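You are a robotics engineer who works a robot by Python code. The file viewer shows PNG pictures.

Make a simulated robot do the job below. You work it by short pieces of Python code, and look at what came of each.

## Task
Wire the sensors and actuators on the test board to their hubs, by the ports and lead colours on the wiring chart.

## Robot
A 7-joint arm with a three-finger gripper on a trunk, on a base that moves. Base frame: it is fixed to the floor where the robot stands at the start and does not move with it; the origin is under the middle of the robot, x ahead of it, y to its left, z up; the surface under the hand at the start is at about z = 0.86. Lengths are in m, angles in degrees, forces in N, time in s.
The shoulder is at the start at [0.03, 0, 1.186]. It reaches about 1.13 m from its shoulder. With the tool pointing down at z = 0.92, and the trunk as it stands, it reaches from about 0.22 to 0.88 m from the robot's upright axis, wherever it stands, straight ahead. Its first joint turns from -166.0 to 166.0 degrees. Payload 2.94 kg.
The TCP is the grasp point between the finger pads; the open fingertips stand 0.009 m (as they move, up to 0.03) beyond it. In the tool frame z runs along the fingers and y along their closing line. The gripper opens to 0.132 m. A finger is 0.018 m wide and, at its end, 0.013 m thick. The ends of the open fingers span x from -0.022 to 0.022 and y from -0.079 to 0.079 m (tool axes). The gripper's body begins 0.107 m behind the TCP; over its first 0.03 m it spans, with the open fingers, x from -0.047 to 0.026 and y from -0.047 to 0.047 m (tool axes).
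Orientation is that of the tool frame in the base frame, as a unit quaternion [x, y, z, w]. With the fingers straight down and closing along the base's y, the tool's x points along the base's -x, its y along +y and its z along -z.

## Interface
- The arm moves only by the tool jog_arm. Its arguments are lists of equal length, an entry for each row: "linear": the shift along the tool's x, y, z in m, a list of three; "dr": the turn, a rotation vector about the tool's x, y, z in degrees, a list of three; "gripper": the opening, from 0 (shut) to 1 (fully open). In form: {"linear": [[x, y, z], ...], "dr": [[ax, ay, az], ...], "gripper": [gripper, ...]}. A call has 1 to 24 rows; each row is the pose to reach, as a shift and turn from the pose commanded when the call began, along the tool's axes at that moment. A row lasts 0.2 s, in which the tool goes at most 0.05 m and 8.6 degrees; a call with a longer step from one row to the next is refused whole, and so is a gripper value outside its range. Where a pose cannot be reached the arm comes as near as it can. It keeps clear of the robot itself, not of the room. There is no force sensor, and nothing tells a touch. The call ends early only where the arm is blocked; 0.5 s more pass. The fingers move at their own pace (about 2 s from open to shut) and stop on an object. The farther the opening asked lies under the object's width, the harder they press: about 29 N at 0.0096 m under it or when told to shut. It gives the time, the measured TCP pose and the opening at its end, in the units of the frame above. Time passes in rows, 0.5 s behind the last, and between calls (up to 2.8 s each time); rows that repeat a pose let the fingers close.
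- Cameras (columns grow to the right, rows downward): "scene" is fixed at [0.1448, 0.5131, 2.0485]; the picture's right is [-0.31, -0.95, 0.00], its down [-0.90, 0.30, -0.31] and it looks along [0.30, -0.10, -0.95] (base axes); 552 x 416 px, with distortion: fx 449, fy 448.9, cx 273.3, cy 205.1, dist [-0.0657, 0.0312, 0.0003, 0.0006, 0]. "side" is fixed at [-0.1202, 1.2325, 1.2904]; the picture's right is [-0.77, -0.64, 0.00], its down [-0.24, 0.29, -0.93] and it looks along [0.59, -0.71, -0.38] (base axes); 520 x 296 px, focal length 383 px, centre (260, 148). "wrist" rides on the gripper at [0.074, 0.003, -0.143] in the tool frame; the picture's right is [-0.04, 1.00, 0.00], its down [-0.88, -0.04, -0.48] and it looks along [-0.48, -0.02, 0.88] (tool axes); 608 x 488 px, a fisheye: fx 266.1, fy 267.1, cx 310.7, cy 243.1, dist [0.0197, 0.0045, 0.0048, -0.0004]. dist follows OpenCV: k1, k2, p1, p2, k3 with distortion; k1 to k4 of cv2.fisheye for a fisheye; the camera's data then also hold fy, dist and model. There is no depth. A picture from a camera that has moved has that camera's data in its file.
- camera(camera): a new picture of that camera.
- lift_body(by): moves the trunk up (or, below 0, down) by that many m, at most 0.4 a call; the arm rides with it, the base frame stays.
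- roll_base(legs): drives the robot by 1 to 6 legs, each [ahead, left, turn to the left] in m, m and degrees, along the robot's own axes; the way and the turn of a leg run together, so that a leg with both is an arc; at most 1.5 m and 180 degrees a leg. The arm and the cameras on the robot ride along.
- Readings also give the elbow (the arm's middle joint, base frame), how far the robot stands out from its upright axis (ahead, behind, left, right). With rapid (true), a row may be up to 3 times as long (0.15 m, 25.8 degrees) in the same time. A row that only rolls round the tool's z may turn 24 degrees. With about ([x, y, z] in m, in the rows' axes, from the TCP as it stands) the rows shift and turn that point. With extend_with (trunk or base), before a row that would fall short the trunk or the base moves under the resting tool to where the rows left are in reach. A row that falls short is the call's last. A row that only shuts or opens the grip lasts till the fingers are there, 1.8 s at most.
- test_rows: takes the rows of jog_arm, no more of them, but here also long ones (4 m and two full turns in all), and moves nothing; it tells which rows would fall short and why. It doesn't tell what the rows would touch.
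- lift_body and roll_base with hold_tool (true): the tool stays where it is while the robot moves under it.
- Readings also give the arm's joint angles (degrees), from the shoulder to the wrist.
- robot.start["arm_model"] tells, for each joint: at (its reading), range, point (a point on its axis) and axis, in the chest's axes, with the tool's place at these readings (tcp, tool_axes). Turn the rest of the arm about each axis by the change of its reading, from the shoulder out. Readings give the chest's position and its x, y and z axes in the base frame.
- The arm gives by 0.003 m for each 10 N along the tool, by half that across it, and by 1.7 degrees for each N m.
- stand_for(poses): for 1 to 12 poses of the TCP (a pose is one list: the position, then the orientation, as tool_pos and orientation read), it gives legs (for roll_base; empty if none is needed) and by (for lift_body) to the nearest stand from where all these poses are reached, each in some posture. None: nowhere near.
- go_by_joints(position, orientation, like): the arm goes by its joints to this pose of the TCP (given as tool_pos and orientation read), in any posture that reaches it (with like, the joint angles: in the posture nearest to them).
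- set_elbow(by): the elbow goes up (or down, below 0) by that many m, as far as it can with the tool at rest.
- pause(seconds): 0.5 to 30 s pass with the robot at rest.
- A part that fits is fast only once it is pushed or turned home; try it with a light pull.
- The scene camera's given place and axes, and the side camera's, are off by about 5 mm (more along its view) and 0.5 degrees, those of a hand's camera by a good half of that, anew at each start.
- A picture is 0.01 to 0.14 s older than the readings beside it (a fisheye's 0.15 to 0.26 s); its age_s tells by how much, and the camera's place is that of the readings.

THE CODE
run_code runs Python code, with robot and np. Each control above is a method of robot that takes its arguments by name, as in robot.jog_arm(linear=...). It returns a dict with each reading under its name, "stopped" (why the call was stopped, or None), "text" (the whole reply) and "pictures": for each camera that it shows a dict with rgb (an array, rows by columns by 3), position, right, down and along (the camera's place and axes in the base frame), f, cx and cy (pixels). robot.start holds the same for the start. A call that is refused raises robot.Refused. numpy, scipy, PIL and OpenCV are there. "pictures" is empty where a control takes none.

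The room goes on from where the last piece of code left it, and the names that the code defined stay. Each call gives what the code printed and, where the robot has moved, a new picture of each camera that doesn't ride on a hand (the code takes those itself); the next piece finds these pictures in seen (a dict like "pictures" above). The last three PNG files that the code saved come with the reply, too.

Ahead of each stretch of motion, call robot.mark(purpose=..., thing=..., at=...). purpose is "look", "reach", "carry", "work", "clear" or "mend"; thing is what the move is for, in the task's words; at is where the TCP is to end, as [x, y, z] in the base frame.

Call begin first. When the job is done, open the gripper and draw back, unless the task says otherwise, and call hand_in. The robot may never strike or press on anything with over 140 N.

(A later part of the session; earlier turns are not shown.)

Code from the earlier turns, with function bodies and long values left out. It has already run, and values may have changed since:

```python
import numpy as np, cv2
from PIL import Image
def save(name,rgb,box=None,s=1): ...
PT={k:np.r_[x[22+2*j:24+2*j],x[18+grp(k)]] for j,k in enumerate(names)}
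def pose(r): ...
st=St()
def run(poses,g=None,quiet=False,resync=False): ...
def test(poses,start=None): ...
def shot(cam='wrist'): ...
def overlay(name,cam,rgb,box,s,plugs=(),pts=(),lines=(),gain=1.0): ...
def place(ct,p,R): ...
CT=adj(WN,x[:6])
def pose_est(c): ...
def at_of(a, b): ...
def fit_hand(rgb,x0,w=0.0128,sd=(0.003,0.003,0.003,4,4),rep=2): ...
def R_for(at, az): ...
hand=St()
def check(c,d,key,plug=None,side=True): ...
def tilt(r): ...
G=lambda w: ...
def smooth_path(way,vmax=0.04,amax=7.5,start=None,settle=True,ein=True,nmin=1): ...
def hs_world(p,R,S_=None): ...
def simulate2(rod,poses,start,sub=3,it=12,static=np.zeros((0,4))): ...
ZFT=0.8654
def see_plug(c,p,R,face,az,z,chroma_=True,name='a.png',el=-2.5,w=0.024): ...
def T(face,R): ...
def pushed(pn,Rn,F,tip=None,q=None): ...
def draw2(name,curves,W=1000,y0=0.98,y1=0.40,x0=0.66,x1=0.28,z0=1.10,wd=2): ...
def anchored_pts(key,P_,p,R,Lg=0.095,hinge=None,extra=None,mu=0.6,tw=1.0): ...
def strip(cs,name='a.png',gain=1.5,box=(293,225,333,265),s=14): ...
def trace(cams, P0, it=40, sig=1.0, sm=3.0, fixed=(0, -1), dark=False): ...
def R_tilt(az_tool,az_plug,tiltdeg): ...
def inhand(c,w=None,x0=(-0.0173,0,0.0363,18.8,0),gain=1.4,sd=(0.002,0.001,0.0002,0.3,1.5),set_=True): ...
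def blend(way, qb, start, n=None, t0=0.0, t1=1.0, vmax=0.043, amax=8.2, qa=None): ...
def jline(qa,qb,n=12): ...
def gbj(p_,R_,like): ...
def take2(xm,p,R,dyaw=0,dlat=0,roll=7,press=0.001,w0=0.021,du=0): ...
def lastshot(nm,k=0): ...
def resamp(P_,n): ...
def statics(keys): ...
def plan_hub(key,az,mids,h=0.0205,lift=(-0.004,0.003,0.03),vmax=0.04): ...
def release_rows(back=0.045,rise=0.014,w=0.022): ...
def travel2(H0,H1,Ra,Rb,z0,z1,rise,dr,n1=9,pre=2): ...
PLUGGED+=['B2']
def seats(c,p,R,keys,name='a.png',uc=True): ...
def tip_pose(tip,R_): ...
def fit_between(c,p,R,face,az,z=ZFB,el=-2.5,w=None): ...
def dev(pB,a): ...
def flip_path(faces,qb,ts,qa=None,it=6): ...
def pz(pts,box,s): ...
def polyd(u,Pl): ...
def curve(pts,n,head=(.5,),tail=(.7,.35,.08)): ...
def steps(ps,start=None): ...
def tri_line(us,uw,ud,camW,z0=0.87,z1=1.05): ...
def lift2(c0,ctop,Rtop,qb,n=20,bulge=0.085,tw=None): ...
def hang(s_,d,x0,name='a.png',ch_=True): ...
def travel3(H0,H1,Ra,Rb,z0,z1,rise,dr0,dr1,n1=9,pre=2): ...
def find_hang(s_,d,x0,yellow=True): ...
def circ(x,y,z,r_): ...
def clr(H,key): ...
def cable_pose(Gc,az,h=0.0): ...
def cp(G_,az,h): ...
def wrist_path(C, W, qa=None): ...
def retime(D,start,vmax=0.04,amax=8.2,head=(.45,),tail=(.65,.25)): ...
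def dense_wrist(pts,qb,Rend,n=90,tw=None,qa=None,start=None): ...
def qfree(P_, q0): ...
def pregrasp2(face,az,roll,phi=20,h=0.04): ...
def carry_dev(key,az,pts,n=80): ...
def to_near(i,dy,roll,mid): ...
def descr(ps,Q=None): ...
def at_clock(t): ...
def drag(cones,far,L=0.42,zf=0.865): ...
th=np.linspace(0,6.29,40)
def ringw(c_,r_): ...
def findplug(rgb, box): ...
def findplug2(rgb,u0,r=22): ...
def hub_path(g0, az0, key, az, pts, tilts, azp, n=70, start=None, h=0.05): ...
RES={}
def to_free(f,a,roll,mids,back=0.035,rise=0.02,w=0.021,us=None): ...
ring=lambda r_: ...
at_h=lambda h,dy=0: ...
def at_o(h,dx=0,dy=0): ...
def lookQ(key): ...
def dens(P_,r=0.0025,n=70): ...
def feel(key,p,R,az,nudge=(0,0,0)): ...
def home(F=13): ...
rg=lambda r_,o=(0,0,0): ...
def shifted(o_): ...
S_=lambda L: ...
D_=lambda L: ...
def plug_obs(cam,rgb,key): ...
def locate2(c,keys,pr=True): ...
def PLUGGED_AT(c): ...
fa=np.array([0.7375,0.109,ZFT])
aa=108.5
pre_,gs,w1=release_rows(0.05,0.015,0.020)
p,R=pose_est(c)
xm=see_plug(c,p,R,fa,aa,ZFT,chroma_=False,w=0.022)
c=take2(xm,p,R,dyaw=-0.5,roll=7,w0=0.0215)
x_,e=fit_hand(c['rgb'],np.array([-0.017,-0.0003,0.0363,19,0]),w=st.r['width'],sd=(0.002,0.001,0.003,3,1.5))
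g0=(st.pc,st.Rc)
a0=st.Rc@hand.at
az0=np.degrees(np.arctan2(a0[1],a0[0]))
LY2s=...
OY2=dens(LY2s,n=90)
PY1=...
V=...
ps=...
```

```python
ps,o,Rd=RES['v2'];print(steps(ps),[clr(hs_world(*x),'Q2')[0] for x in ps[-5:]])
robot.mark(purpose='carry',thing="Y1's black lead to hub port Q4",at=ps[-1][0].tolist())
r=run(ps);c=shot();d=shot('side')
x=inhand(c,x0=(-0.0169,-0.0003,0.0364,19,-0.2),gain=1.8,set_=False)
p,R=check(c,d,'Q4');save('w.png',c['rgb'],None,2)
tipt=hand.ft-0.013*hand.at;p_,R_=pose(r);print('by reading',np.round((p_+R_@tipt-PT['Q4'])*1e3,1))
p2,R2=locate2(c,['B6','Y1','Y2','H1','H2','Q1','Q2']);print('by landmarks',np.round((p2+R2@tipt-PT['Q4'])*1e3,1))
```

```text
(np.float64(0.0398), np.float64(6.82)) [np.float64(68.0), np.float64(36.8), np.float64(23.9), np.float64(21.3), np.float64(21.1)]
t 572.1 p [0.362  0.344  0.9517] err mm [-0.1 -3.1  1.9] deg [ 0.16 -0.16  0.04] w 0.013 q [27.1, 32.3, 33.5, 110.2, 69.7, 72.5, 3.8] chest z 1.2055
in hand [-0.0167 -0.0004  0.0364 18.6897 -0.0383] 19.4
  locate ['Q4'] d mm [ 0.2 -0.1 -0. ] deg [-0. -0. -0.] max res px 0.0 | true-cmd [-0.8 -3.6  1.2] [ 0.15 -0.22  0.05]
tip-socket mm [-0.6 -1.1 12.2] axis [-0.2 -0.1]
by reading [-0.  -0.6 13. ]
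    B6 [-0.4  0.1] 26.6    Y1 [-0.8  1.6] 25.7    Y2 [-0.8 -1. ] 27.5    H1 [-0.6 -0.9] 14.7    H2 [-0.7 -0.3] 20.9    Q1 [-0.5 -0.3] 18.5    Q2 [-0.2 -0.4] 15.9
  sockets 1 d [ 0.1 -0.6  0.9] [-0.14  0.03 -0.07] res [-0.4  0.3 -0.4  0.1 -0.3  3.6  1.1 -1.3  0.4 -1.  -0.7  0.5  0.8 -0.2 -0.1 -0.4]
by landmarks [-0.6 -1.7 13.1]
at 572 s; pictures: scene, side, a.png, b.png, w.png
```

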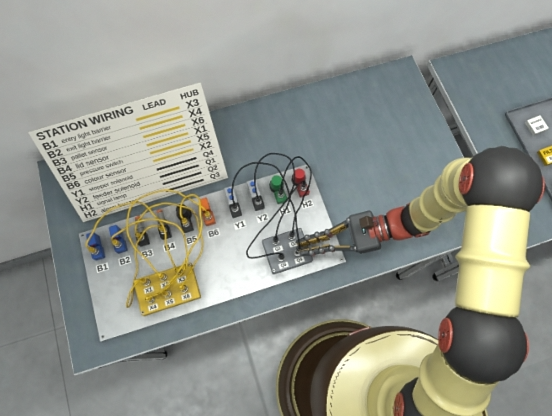

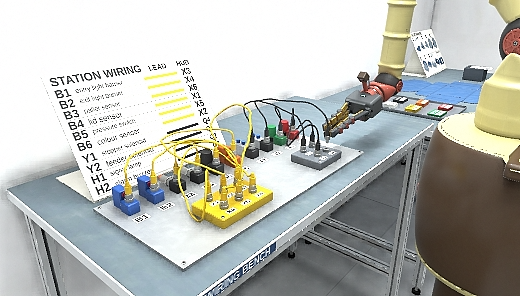

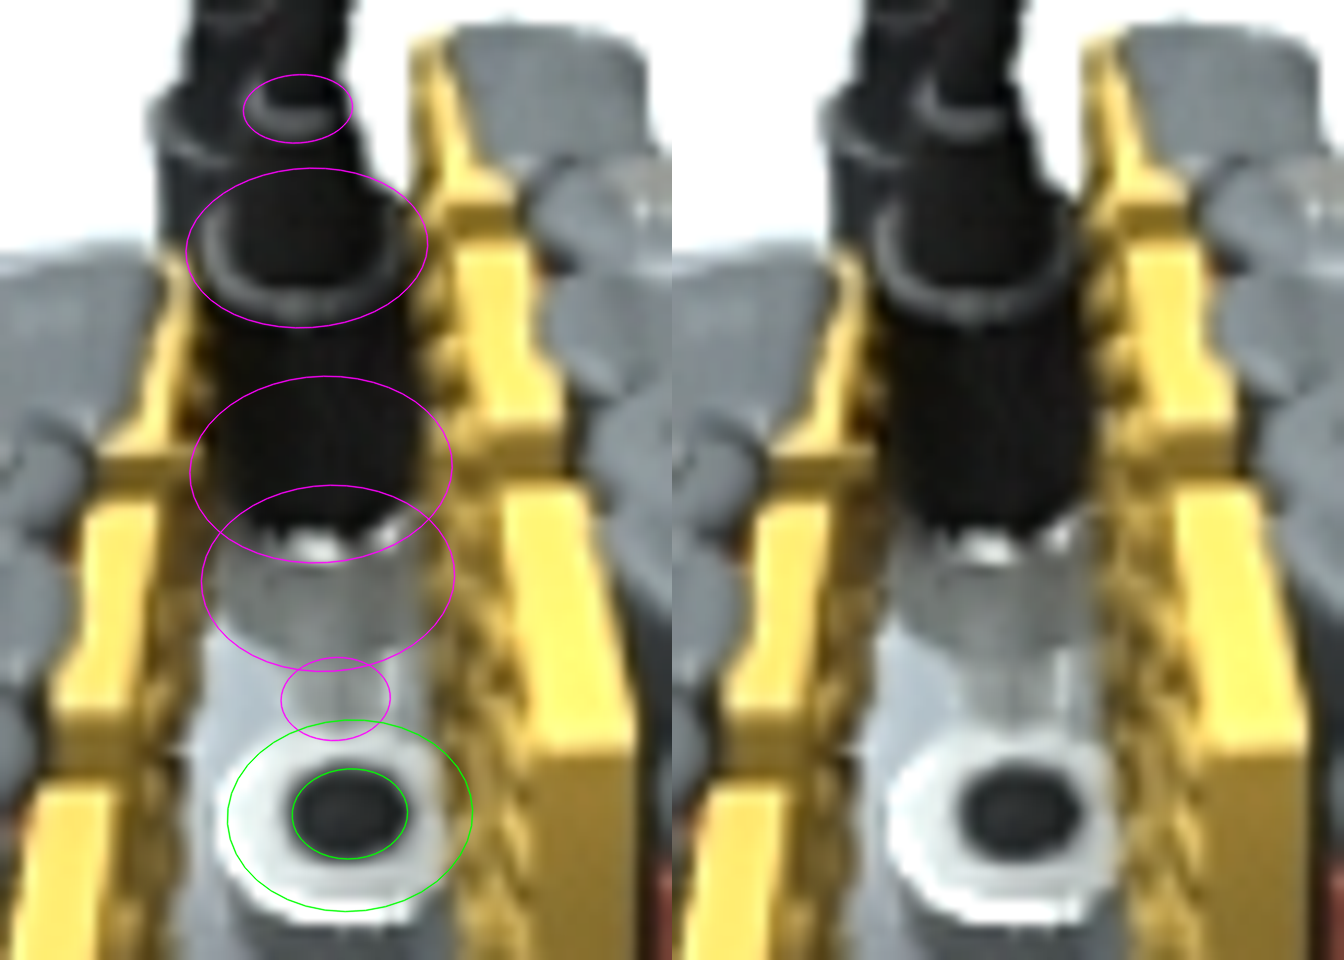

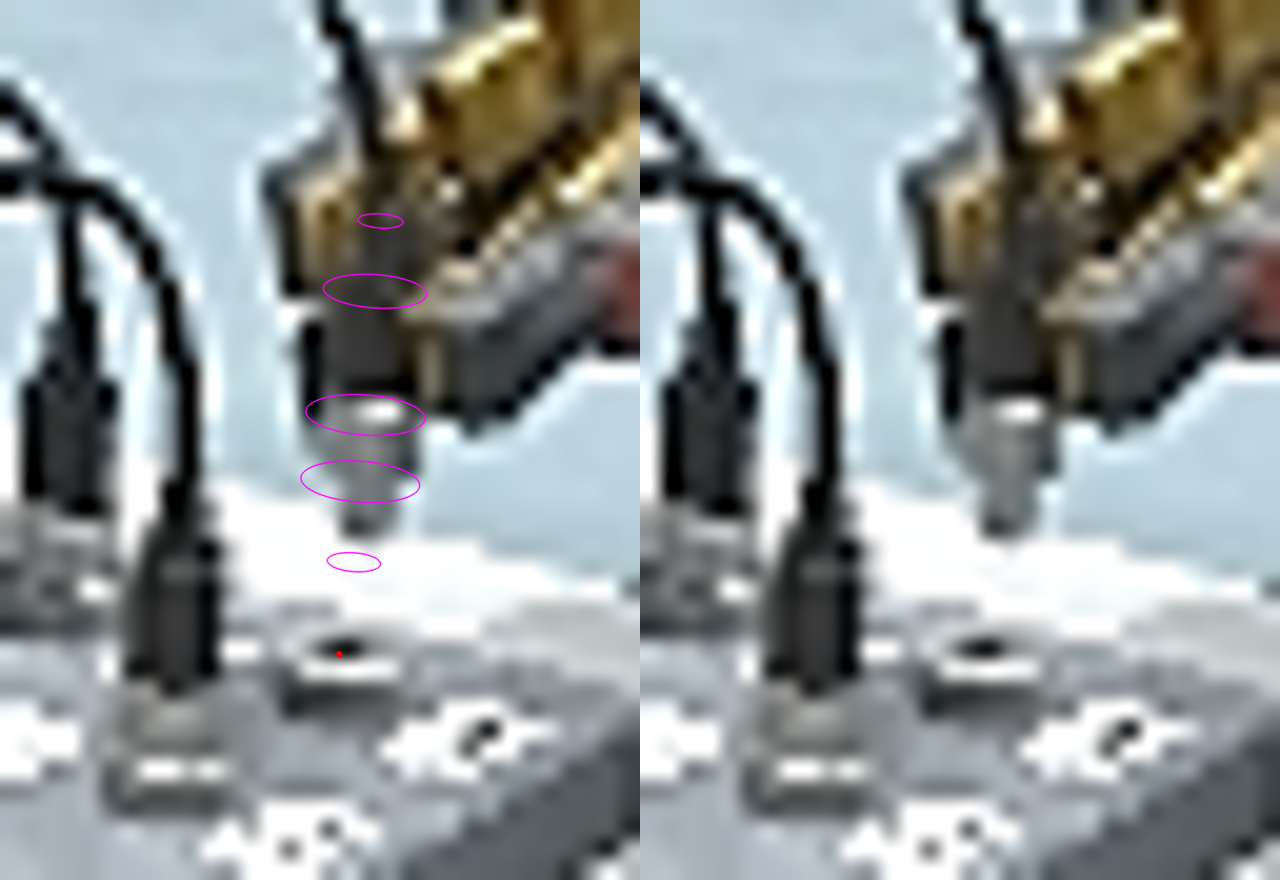

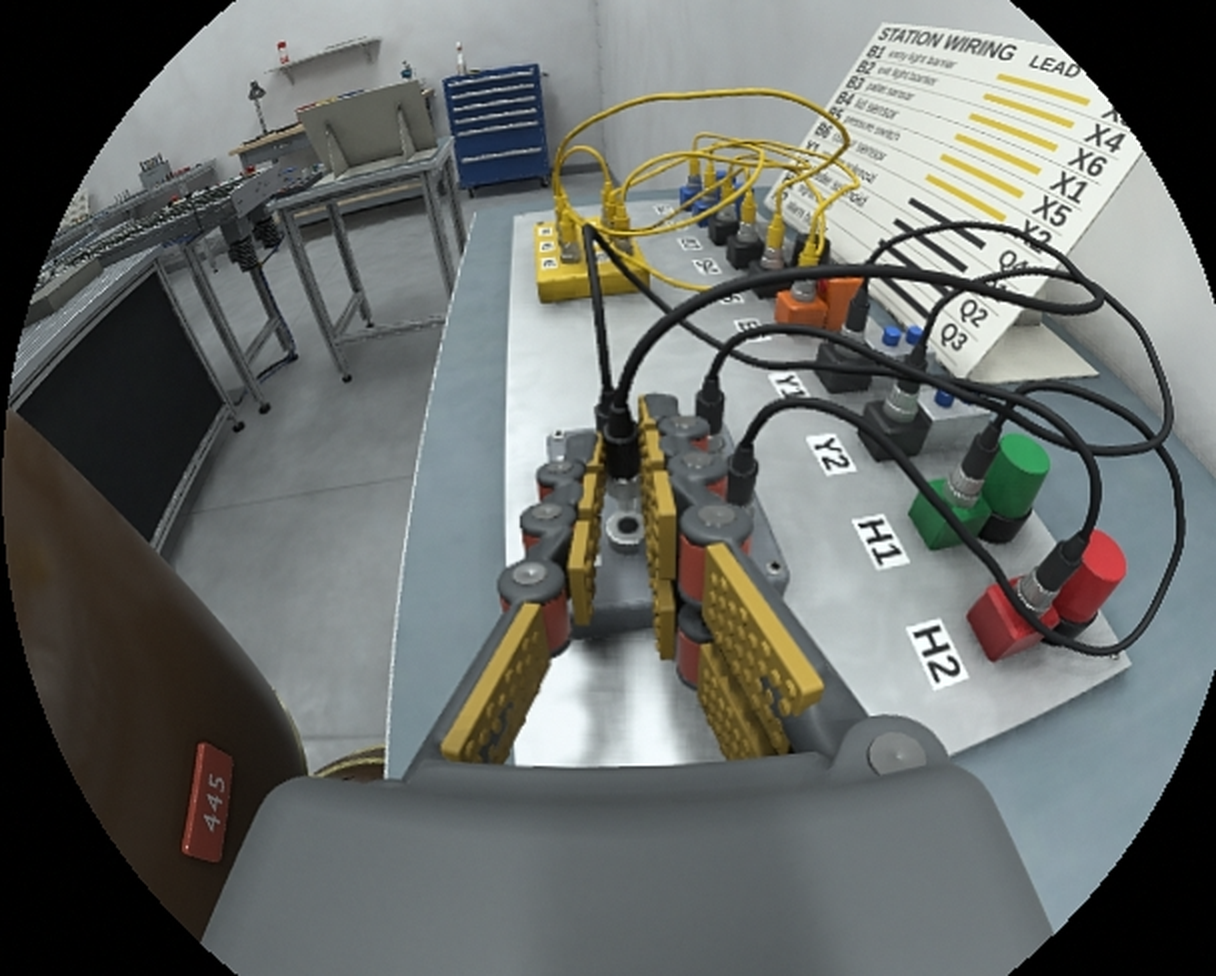

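```python
hand.ft=np.array([-0.0163,-0.0003,0.0355]);hand.at=at_of(18.9,-0.1);tipt=hand.ft-0.013*hand.at
print('by landmarks, grip 1 mm deeper',np.round((p2+R2@tipt-PT['Q4'])*1e3,1))
Rd=R_for(hand.at,82);Rc_=Rd@R2.T@st.Rc;offp=st.pc-p2
def at4(h,dx=0,dy=0):return (PT['Q4']+[dx,dy,h]-Rd@tipt+offp,Rc_)
robot.mark(purpose='work',thing='plug into Q4',at=(at4(-0.013)[0]-offp).tolist())
st.t0=tilt(st.r)[0]
r=run([at4(0.010,0,-0.0005),at4(0.005,0,-0.0005),at4(0.003,0,-0.0005)])
c=shot();d=shot('side');p,R=check(c,d,'Q4');p_,R_=pose(r);print('by reading',np.round((p_+R_@tipt-PT['Q4'])*1e3,1))
p2,R2=locate2(c,['B6','Y2','H1','H2','Q1','Q2']);print('by landmarks',np.round((p2+R2@tipt-PT['Q4'])*1e3,1))
cam=place(CT,p2,R2);rg=lambda r_:PT['Q4']+r_*np.c_[np.cos(th),np.sin(th),0*th]
a=overlay(None,cam,c['rgb'],(297,236,327,272),24,[(p2+R2@hand.ft,R2@hand.at)],lines=[rg(.0042),rg(.010)],gain=1.3);b=overlay(None,cam,c['rgb'],(297,236,327,272),24,gain=1.3)
Image.fromarray(np.hstack([a,b])).save('a.png')
```

```text
by landmarks, grip 1 mm deeper [-0.8 -2.3 13.9]
t 573.1 p [0.3622 0.3484 0.9409] err mm [-0.7 -0.5  2.1] deg [ 0.04 -0.28  0.05] w 0.013 q [26.6, 33.6, 34.0, 109.2, 70.4, 72.2, 3.0] chest z 1.2055
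  no sockets seen
tip-socket mm [0.  2.1 3. ] axis [-0.1  0. ]
by reading [0.1 3.1 3. ]
    B6 [-2.2  3.6] 21.6    Y2 [-2.  1.] 30.2    H1 [-1.8  0.7] 15.8    H2 [-1.6  0.8] 22.3    Q1 [-1.4  1.6] 18.5    Q2 [-1.4  1.9] 18.1
  sockets 0 d [ 0.9 -1.  -0.9] [-0.24  0.02 -0.14] res [-0.1  2.8  0.8 -0.8  0.7 -0.8 -0.6  0.4 -0.2 -0.5 -0.2  0.4]
by landmarks [1.  1.  1.9]
at 573 s; pictures: scene, side, b.png, a.png
```

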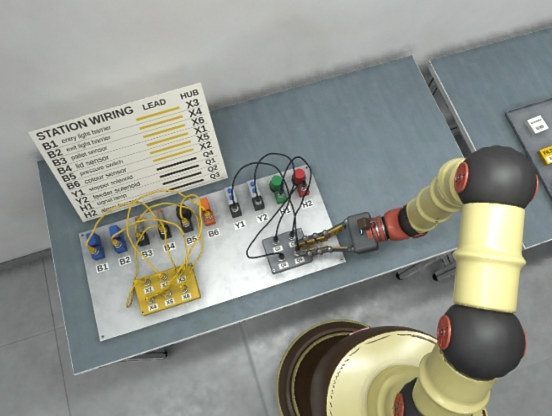

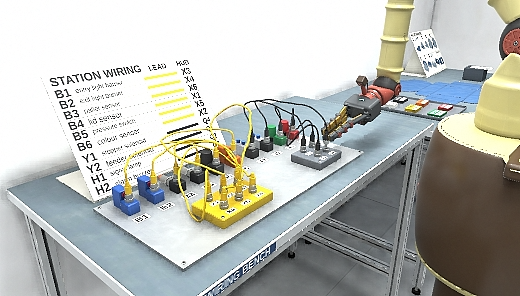

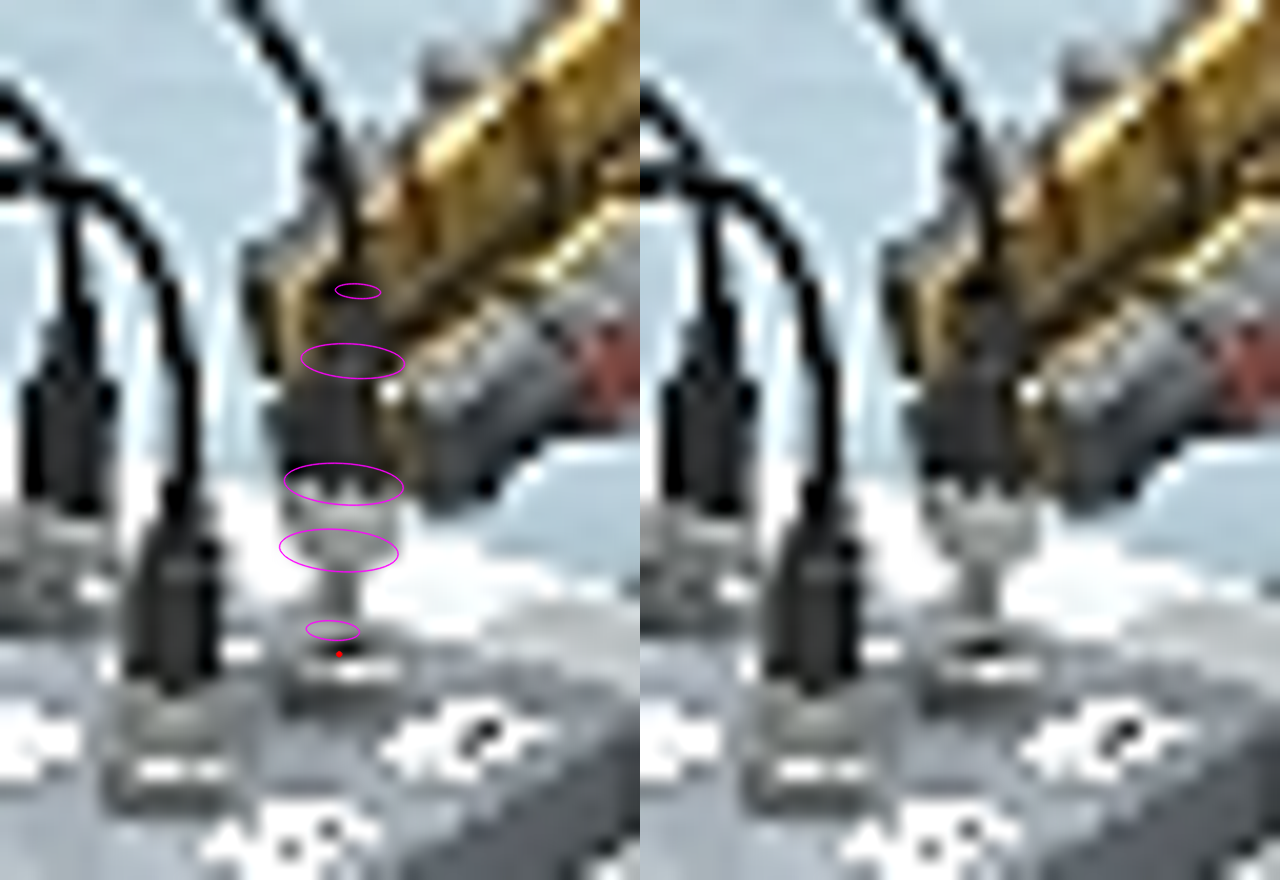

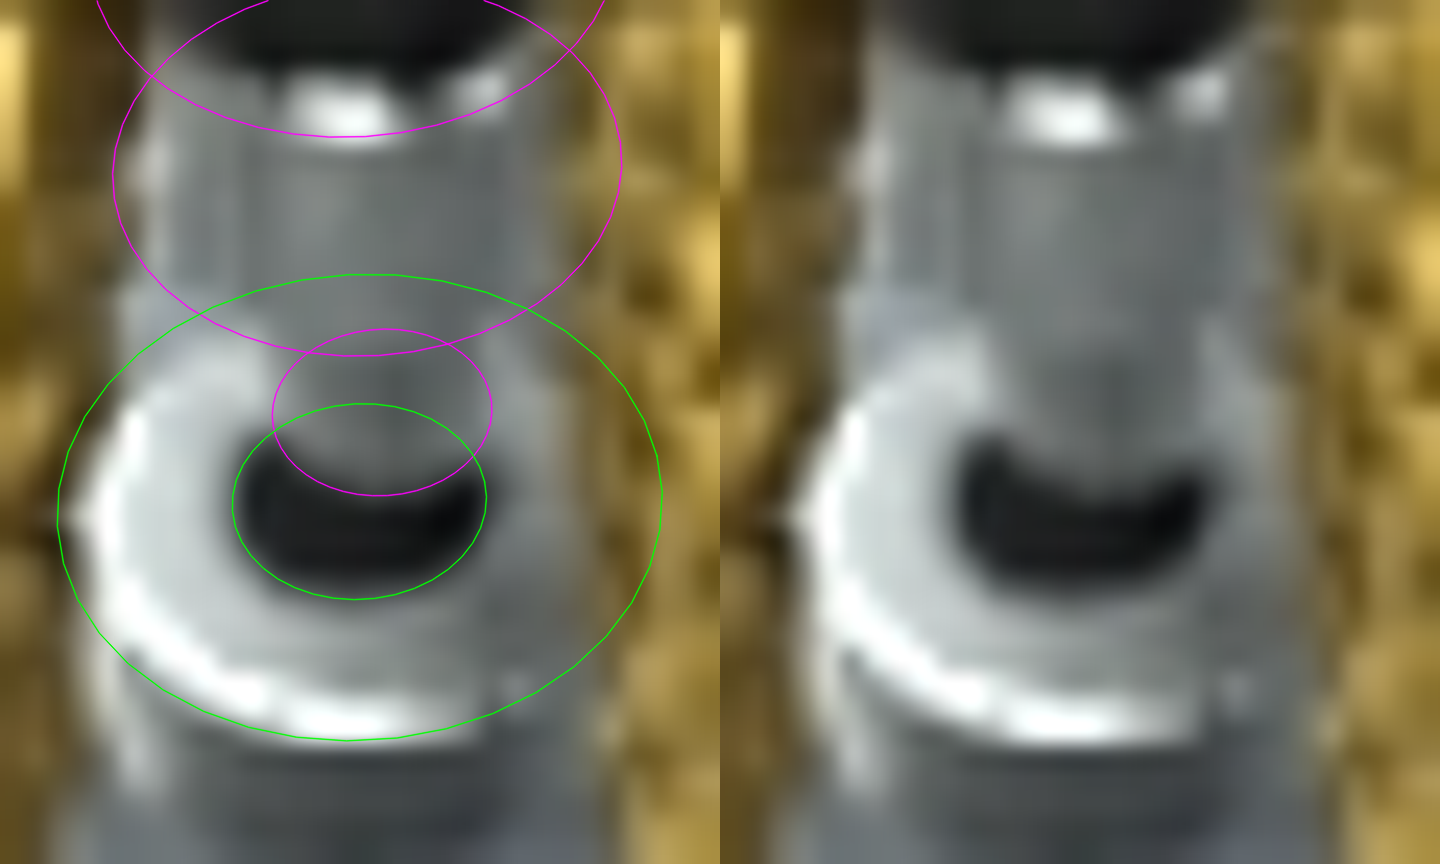

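```python
base_=(st.pc+np.array([-0.0009,-0.0003,0]),st.Rc)
st.at_depth=lambda d_:(base_[0]-[0,0,0.0027+d_],base_[1])
r=run([st.at_depth(-0.0018),st.at_depth(0.0),st.at_depth(0.002),pushed(*st.at_depth(0.004),1)]);print('tilt change',np.round((tilt(r)[0]-st.t0)*1e3,1))
c=shot();d=shot('side');p2,R2=locate2(c,['Y2','H1','H2','Q1','Q2']);print('by landmarks',np.round((p2+R2@tipt-PT['Q4'])*1e3,1))
cam=place(CT,p2,R2)
a=overlay(None,cam,c['rgb'],(297,236,327,272),24,[(p2+R2@hand.ft,R2@hand.at)],lines=[rg(.0042),rg(.010)],gain=1.3);b=overlay(None,cam,c['rgb'],(297,236,327,272),24,gain=1.3)
Image.fromarray(np.hstack([a,b])).save('a.png')
```

```text
t 574.4 p [0.361  0.3483 0.9341] err mm [-1.  -0.3  2.4] deg [-0.07  0.01  0.05] w 0.0128 q [26.5, 34.4, 34.2, 108.6, 70.4, 71.9, 2.9] chest z 1.2055
tilt change [-0.4 -0.2]
    Y2 [-2.4 -0.7] 34.3    H1 [-2.1 -0.2] 19.1    H2 [-2.1  0.1] 20.9    Q1 [-1.3  1. ] 18.6    Q2 [-1.1  1.1] 19.1
  sockets 0 d [ 0.5 -1.7  0. ] [ 0.15 -0.16 -0.16] res [ 1.3 -0.9  0.3 -0.3 -0.8  0.3  0.2  0.8 -0.5 -0.1]
by landmarks [-0.5  0.7 -4.1]
at 574 s; pictures: scene, side, a.png
```

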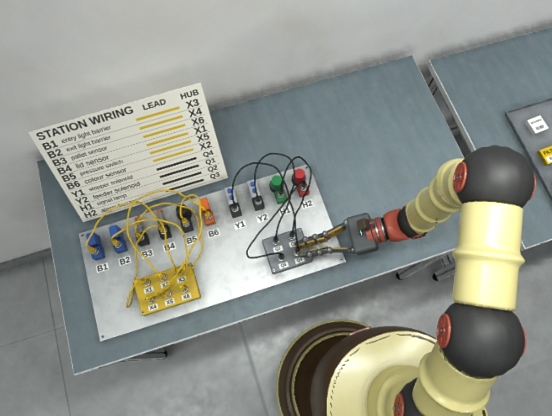

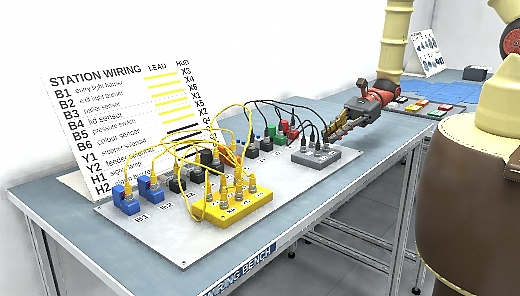

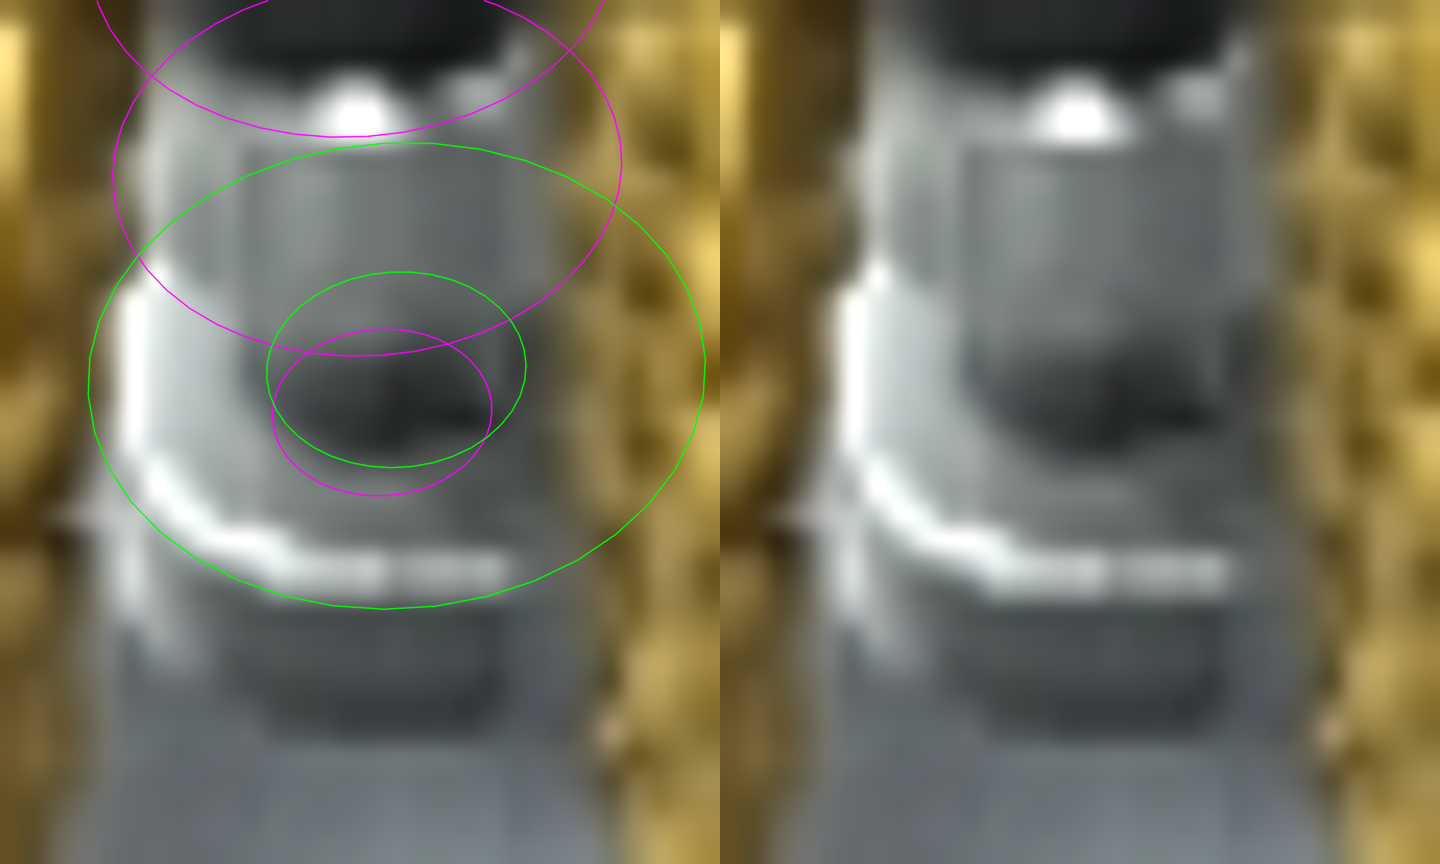

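```python
st.neutral=st.at_depth(0.013);r=home(13);cA=shot();d=shot('side');p,R=check(cA,d,'Q4')
```

```text
t 575.6 p [0.3619 0.3463 0.9262] err mm [-0.1 -1.8  8.1] deg [ 1.32 -0.13  0.26] w 0.0128 q [26.6, 36.1, 34.4, 107.2, 70.2, 72.3, 2.6] chest z 1.2058
tilt change [-2.  -0.3]
  no sockets seen
tip-socket mm [ -1.4   0.6 -11.9] axis [ 0.3 -0.5]
at 576 s; pictures: scene, side, a.png, b.png
```

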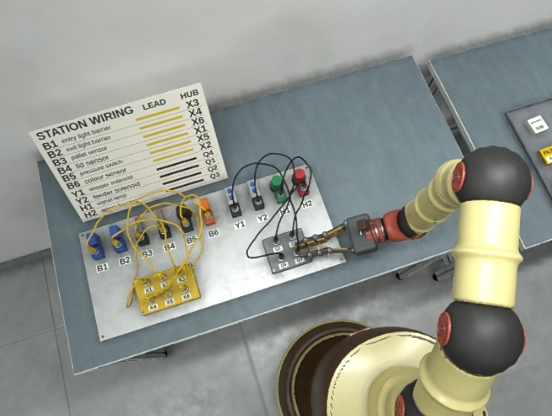

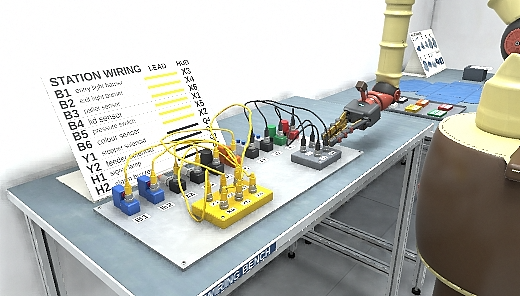

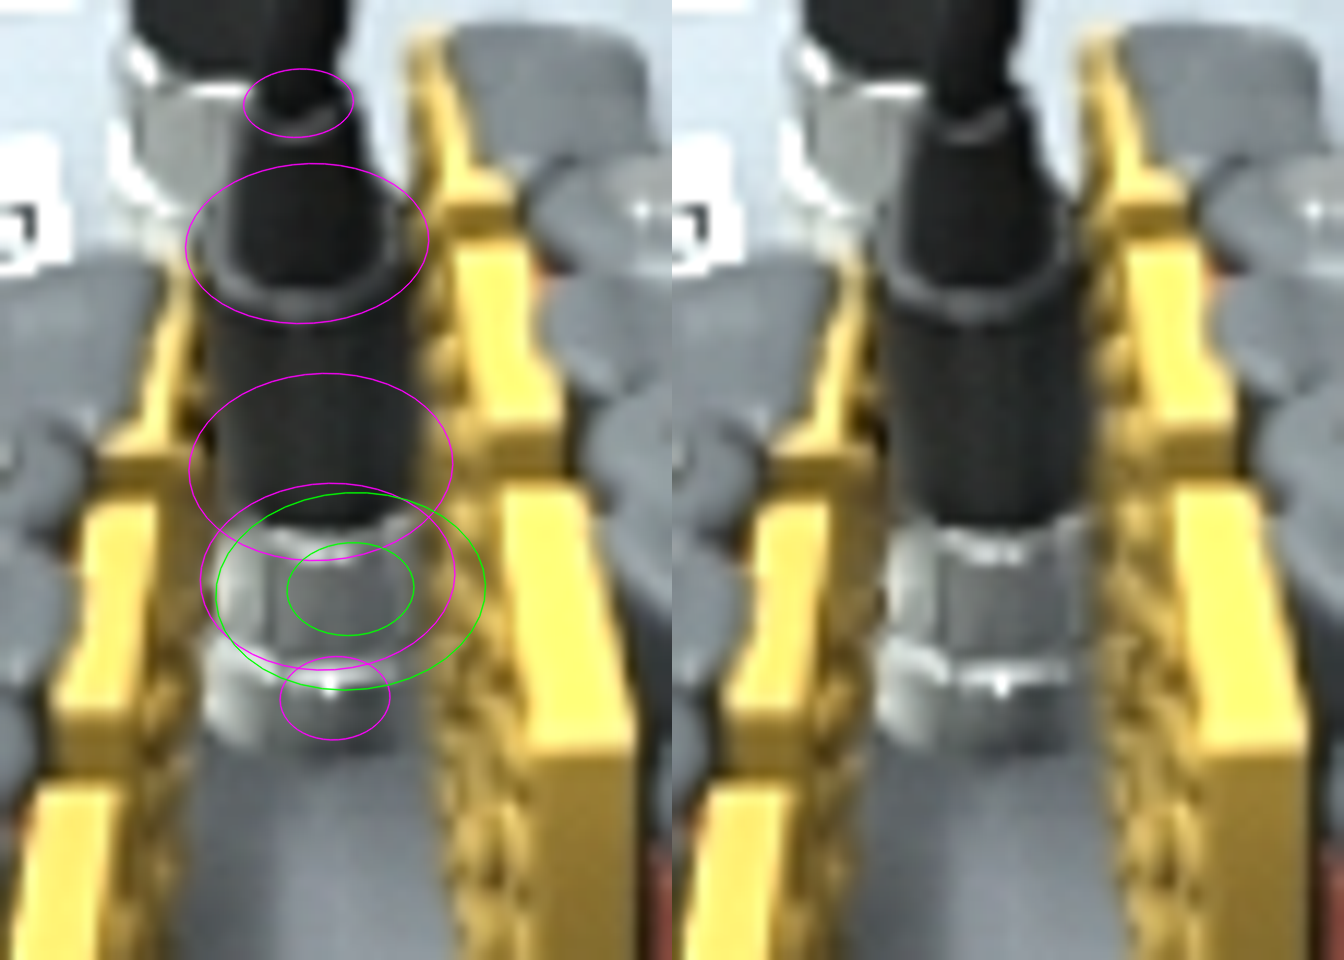

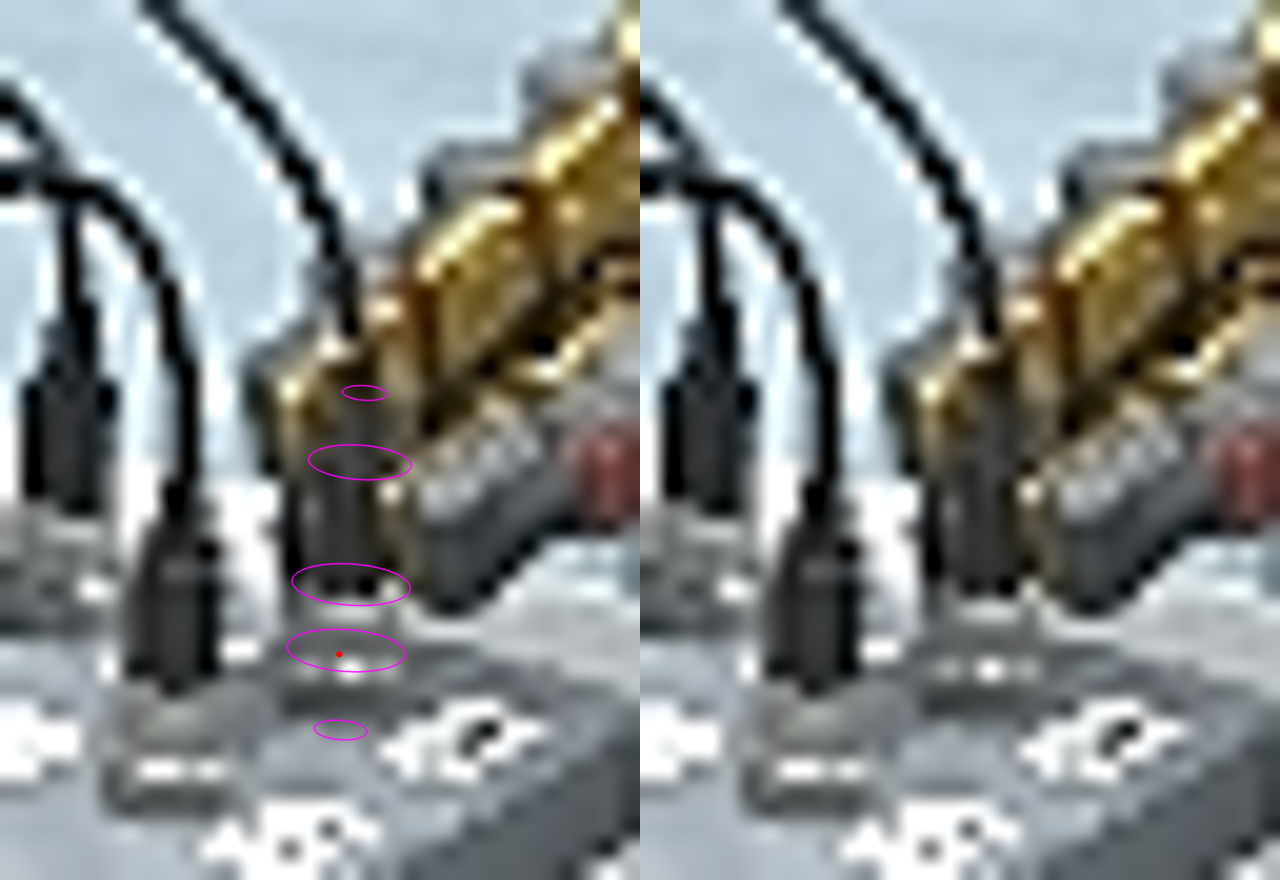

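```python
st.neutral=st.at_depth(0.0125)
r=run([pushed(*st.neutral,F) for F in(6,0,-4.5,-4.5)]);print('tilt change',np.round((tilt(r)[0]-st.t0)*1e3,1))
c=shot();strip([cA,c]);save('w.png',c['rgb'],None,2)
```

```text
t 576.5 p [0.362  0.3465 0.9263] err mm [-0.1 -2.3  0.9] deg [-0.11  0.31  0.31] w 0.0128 q [26.6, 35.7, 34.5, 107.6, 70.3, 72.0, 2.5] chest z 1.2055
tilt change [-0.2 -0.6]
at 577 s; pictures: scene, side, a.png, w.png
```

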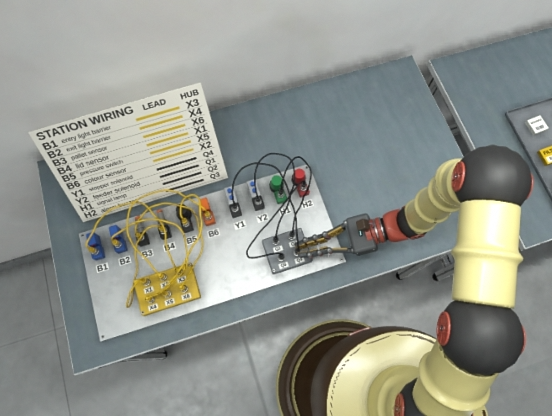

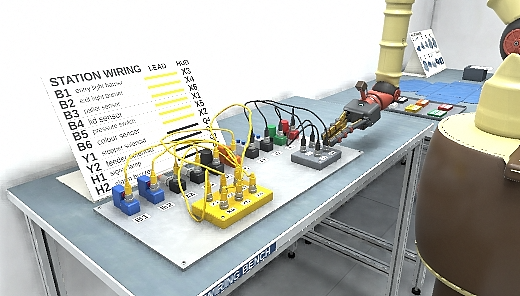

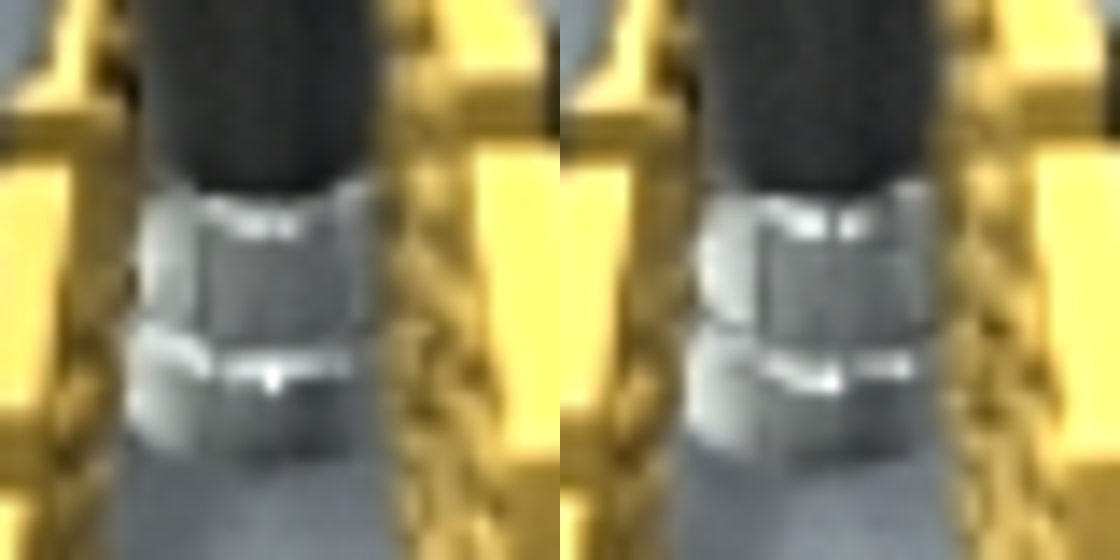

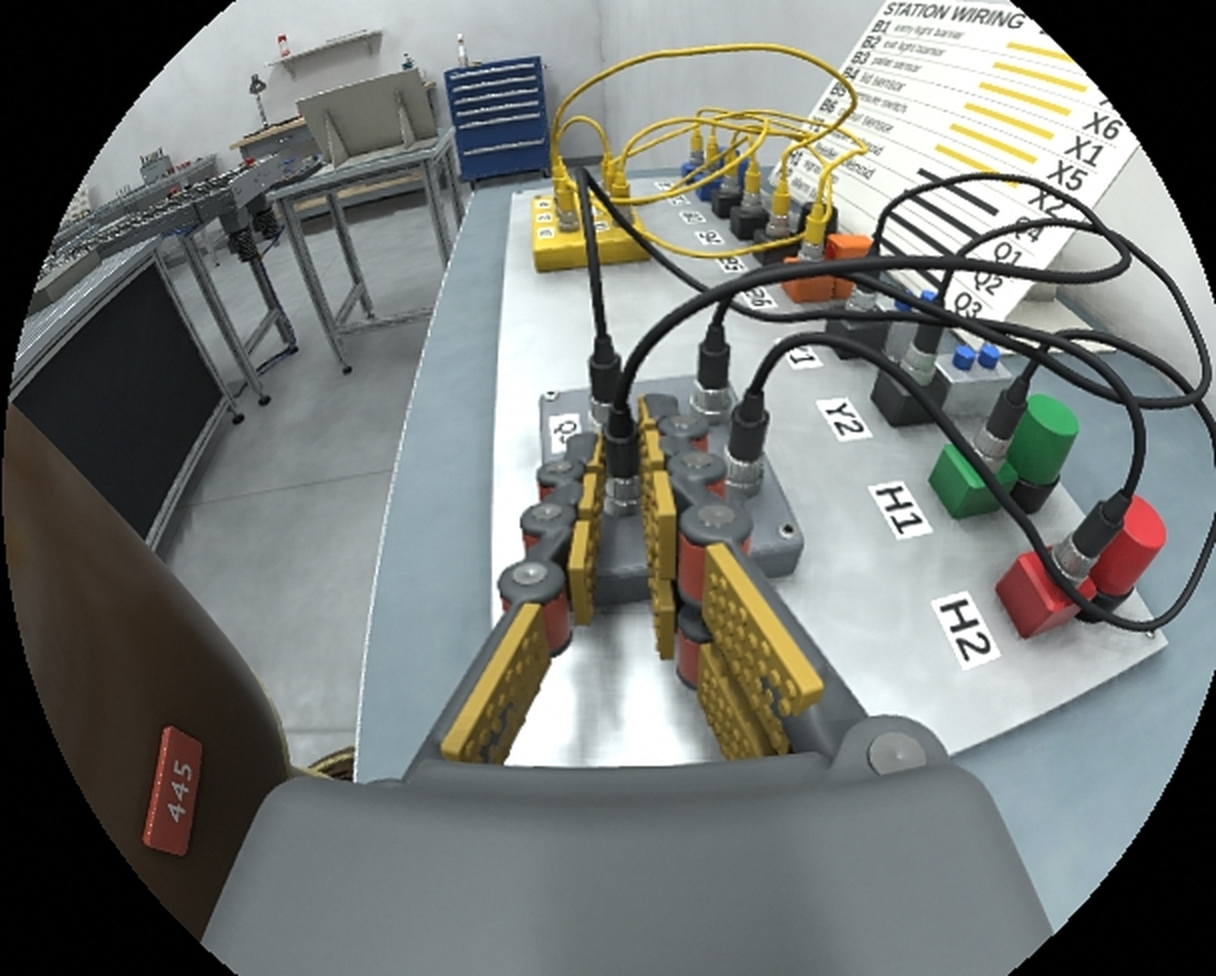

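```python
PLUGGED.append('Q4')
pre_,gs,w1=release_rows(0.05,0.015,0.020)
Rf=R_tilt(82,82,8);end=(np.array([0.350,0.185,1.03]),Rf)
ps=smooth_path([w1,end],start=st.neutral,vmax=0.04,amax=8);t_=test(pre_+ps);print(len(ps),steps(pre_+ps),t_)
if t_.startswith('every'):
    robot.mark(purpose='clear',thing='wired test board',at=end[0].tolist())
    r=run(pre_+ps,g=gs+[G(0.020)]*2+[G(0.08)]*(len(ps)-2))
    c=shot();save('w.png',c['rgb'],None,2);s1=shot('scene');save('s.png',s1['rgb'],(20,70,400,380),3.4);s2=shot('side');save('d.png',s2['rgb'],(90,80,370,250),4.8)
```

```text
8 (np.float64(0.037), np.float64(2.01)) every row is in reach
t 579.6 p [0.3499 0.1838 1.0321] err mm [-0.1 -1.2  2.1] deg [-0.02 -0.21  0.17] w 0.0802 q [42.9, 25.0, 25.0, 107.7, 48.6, 77.1, 18.3] chest z 1.2057
at 580 s; pictures: scene, side, w.png, s.png, d.png
```

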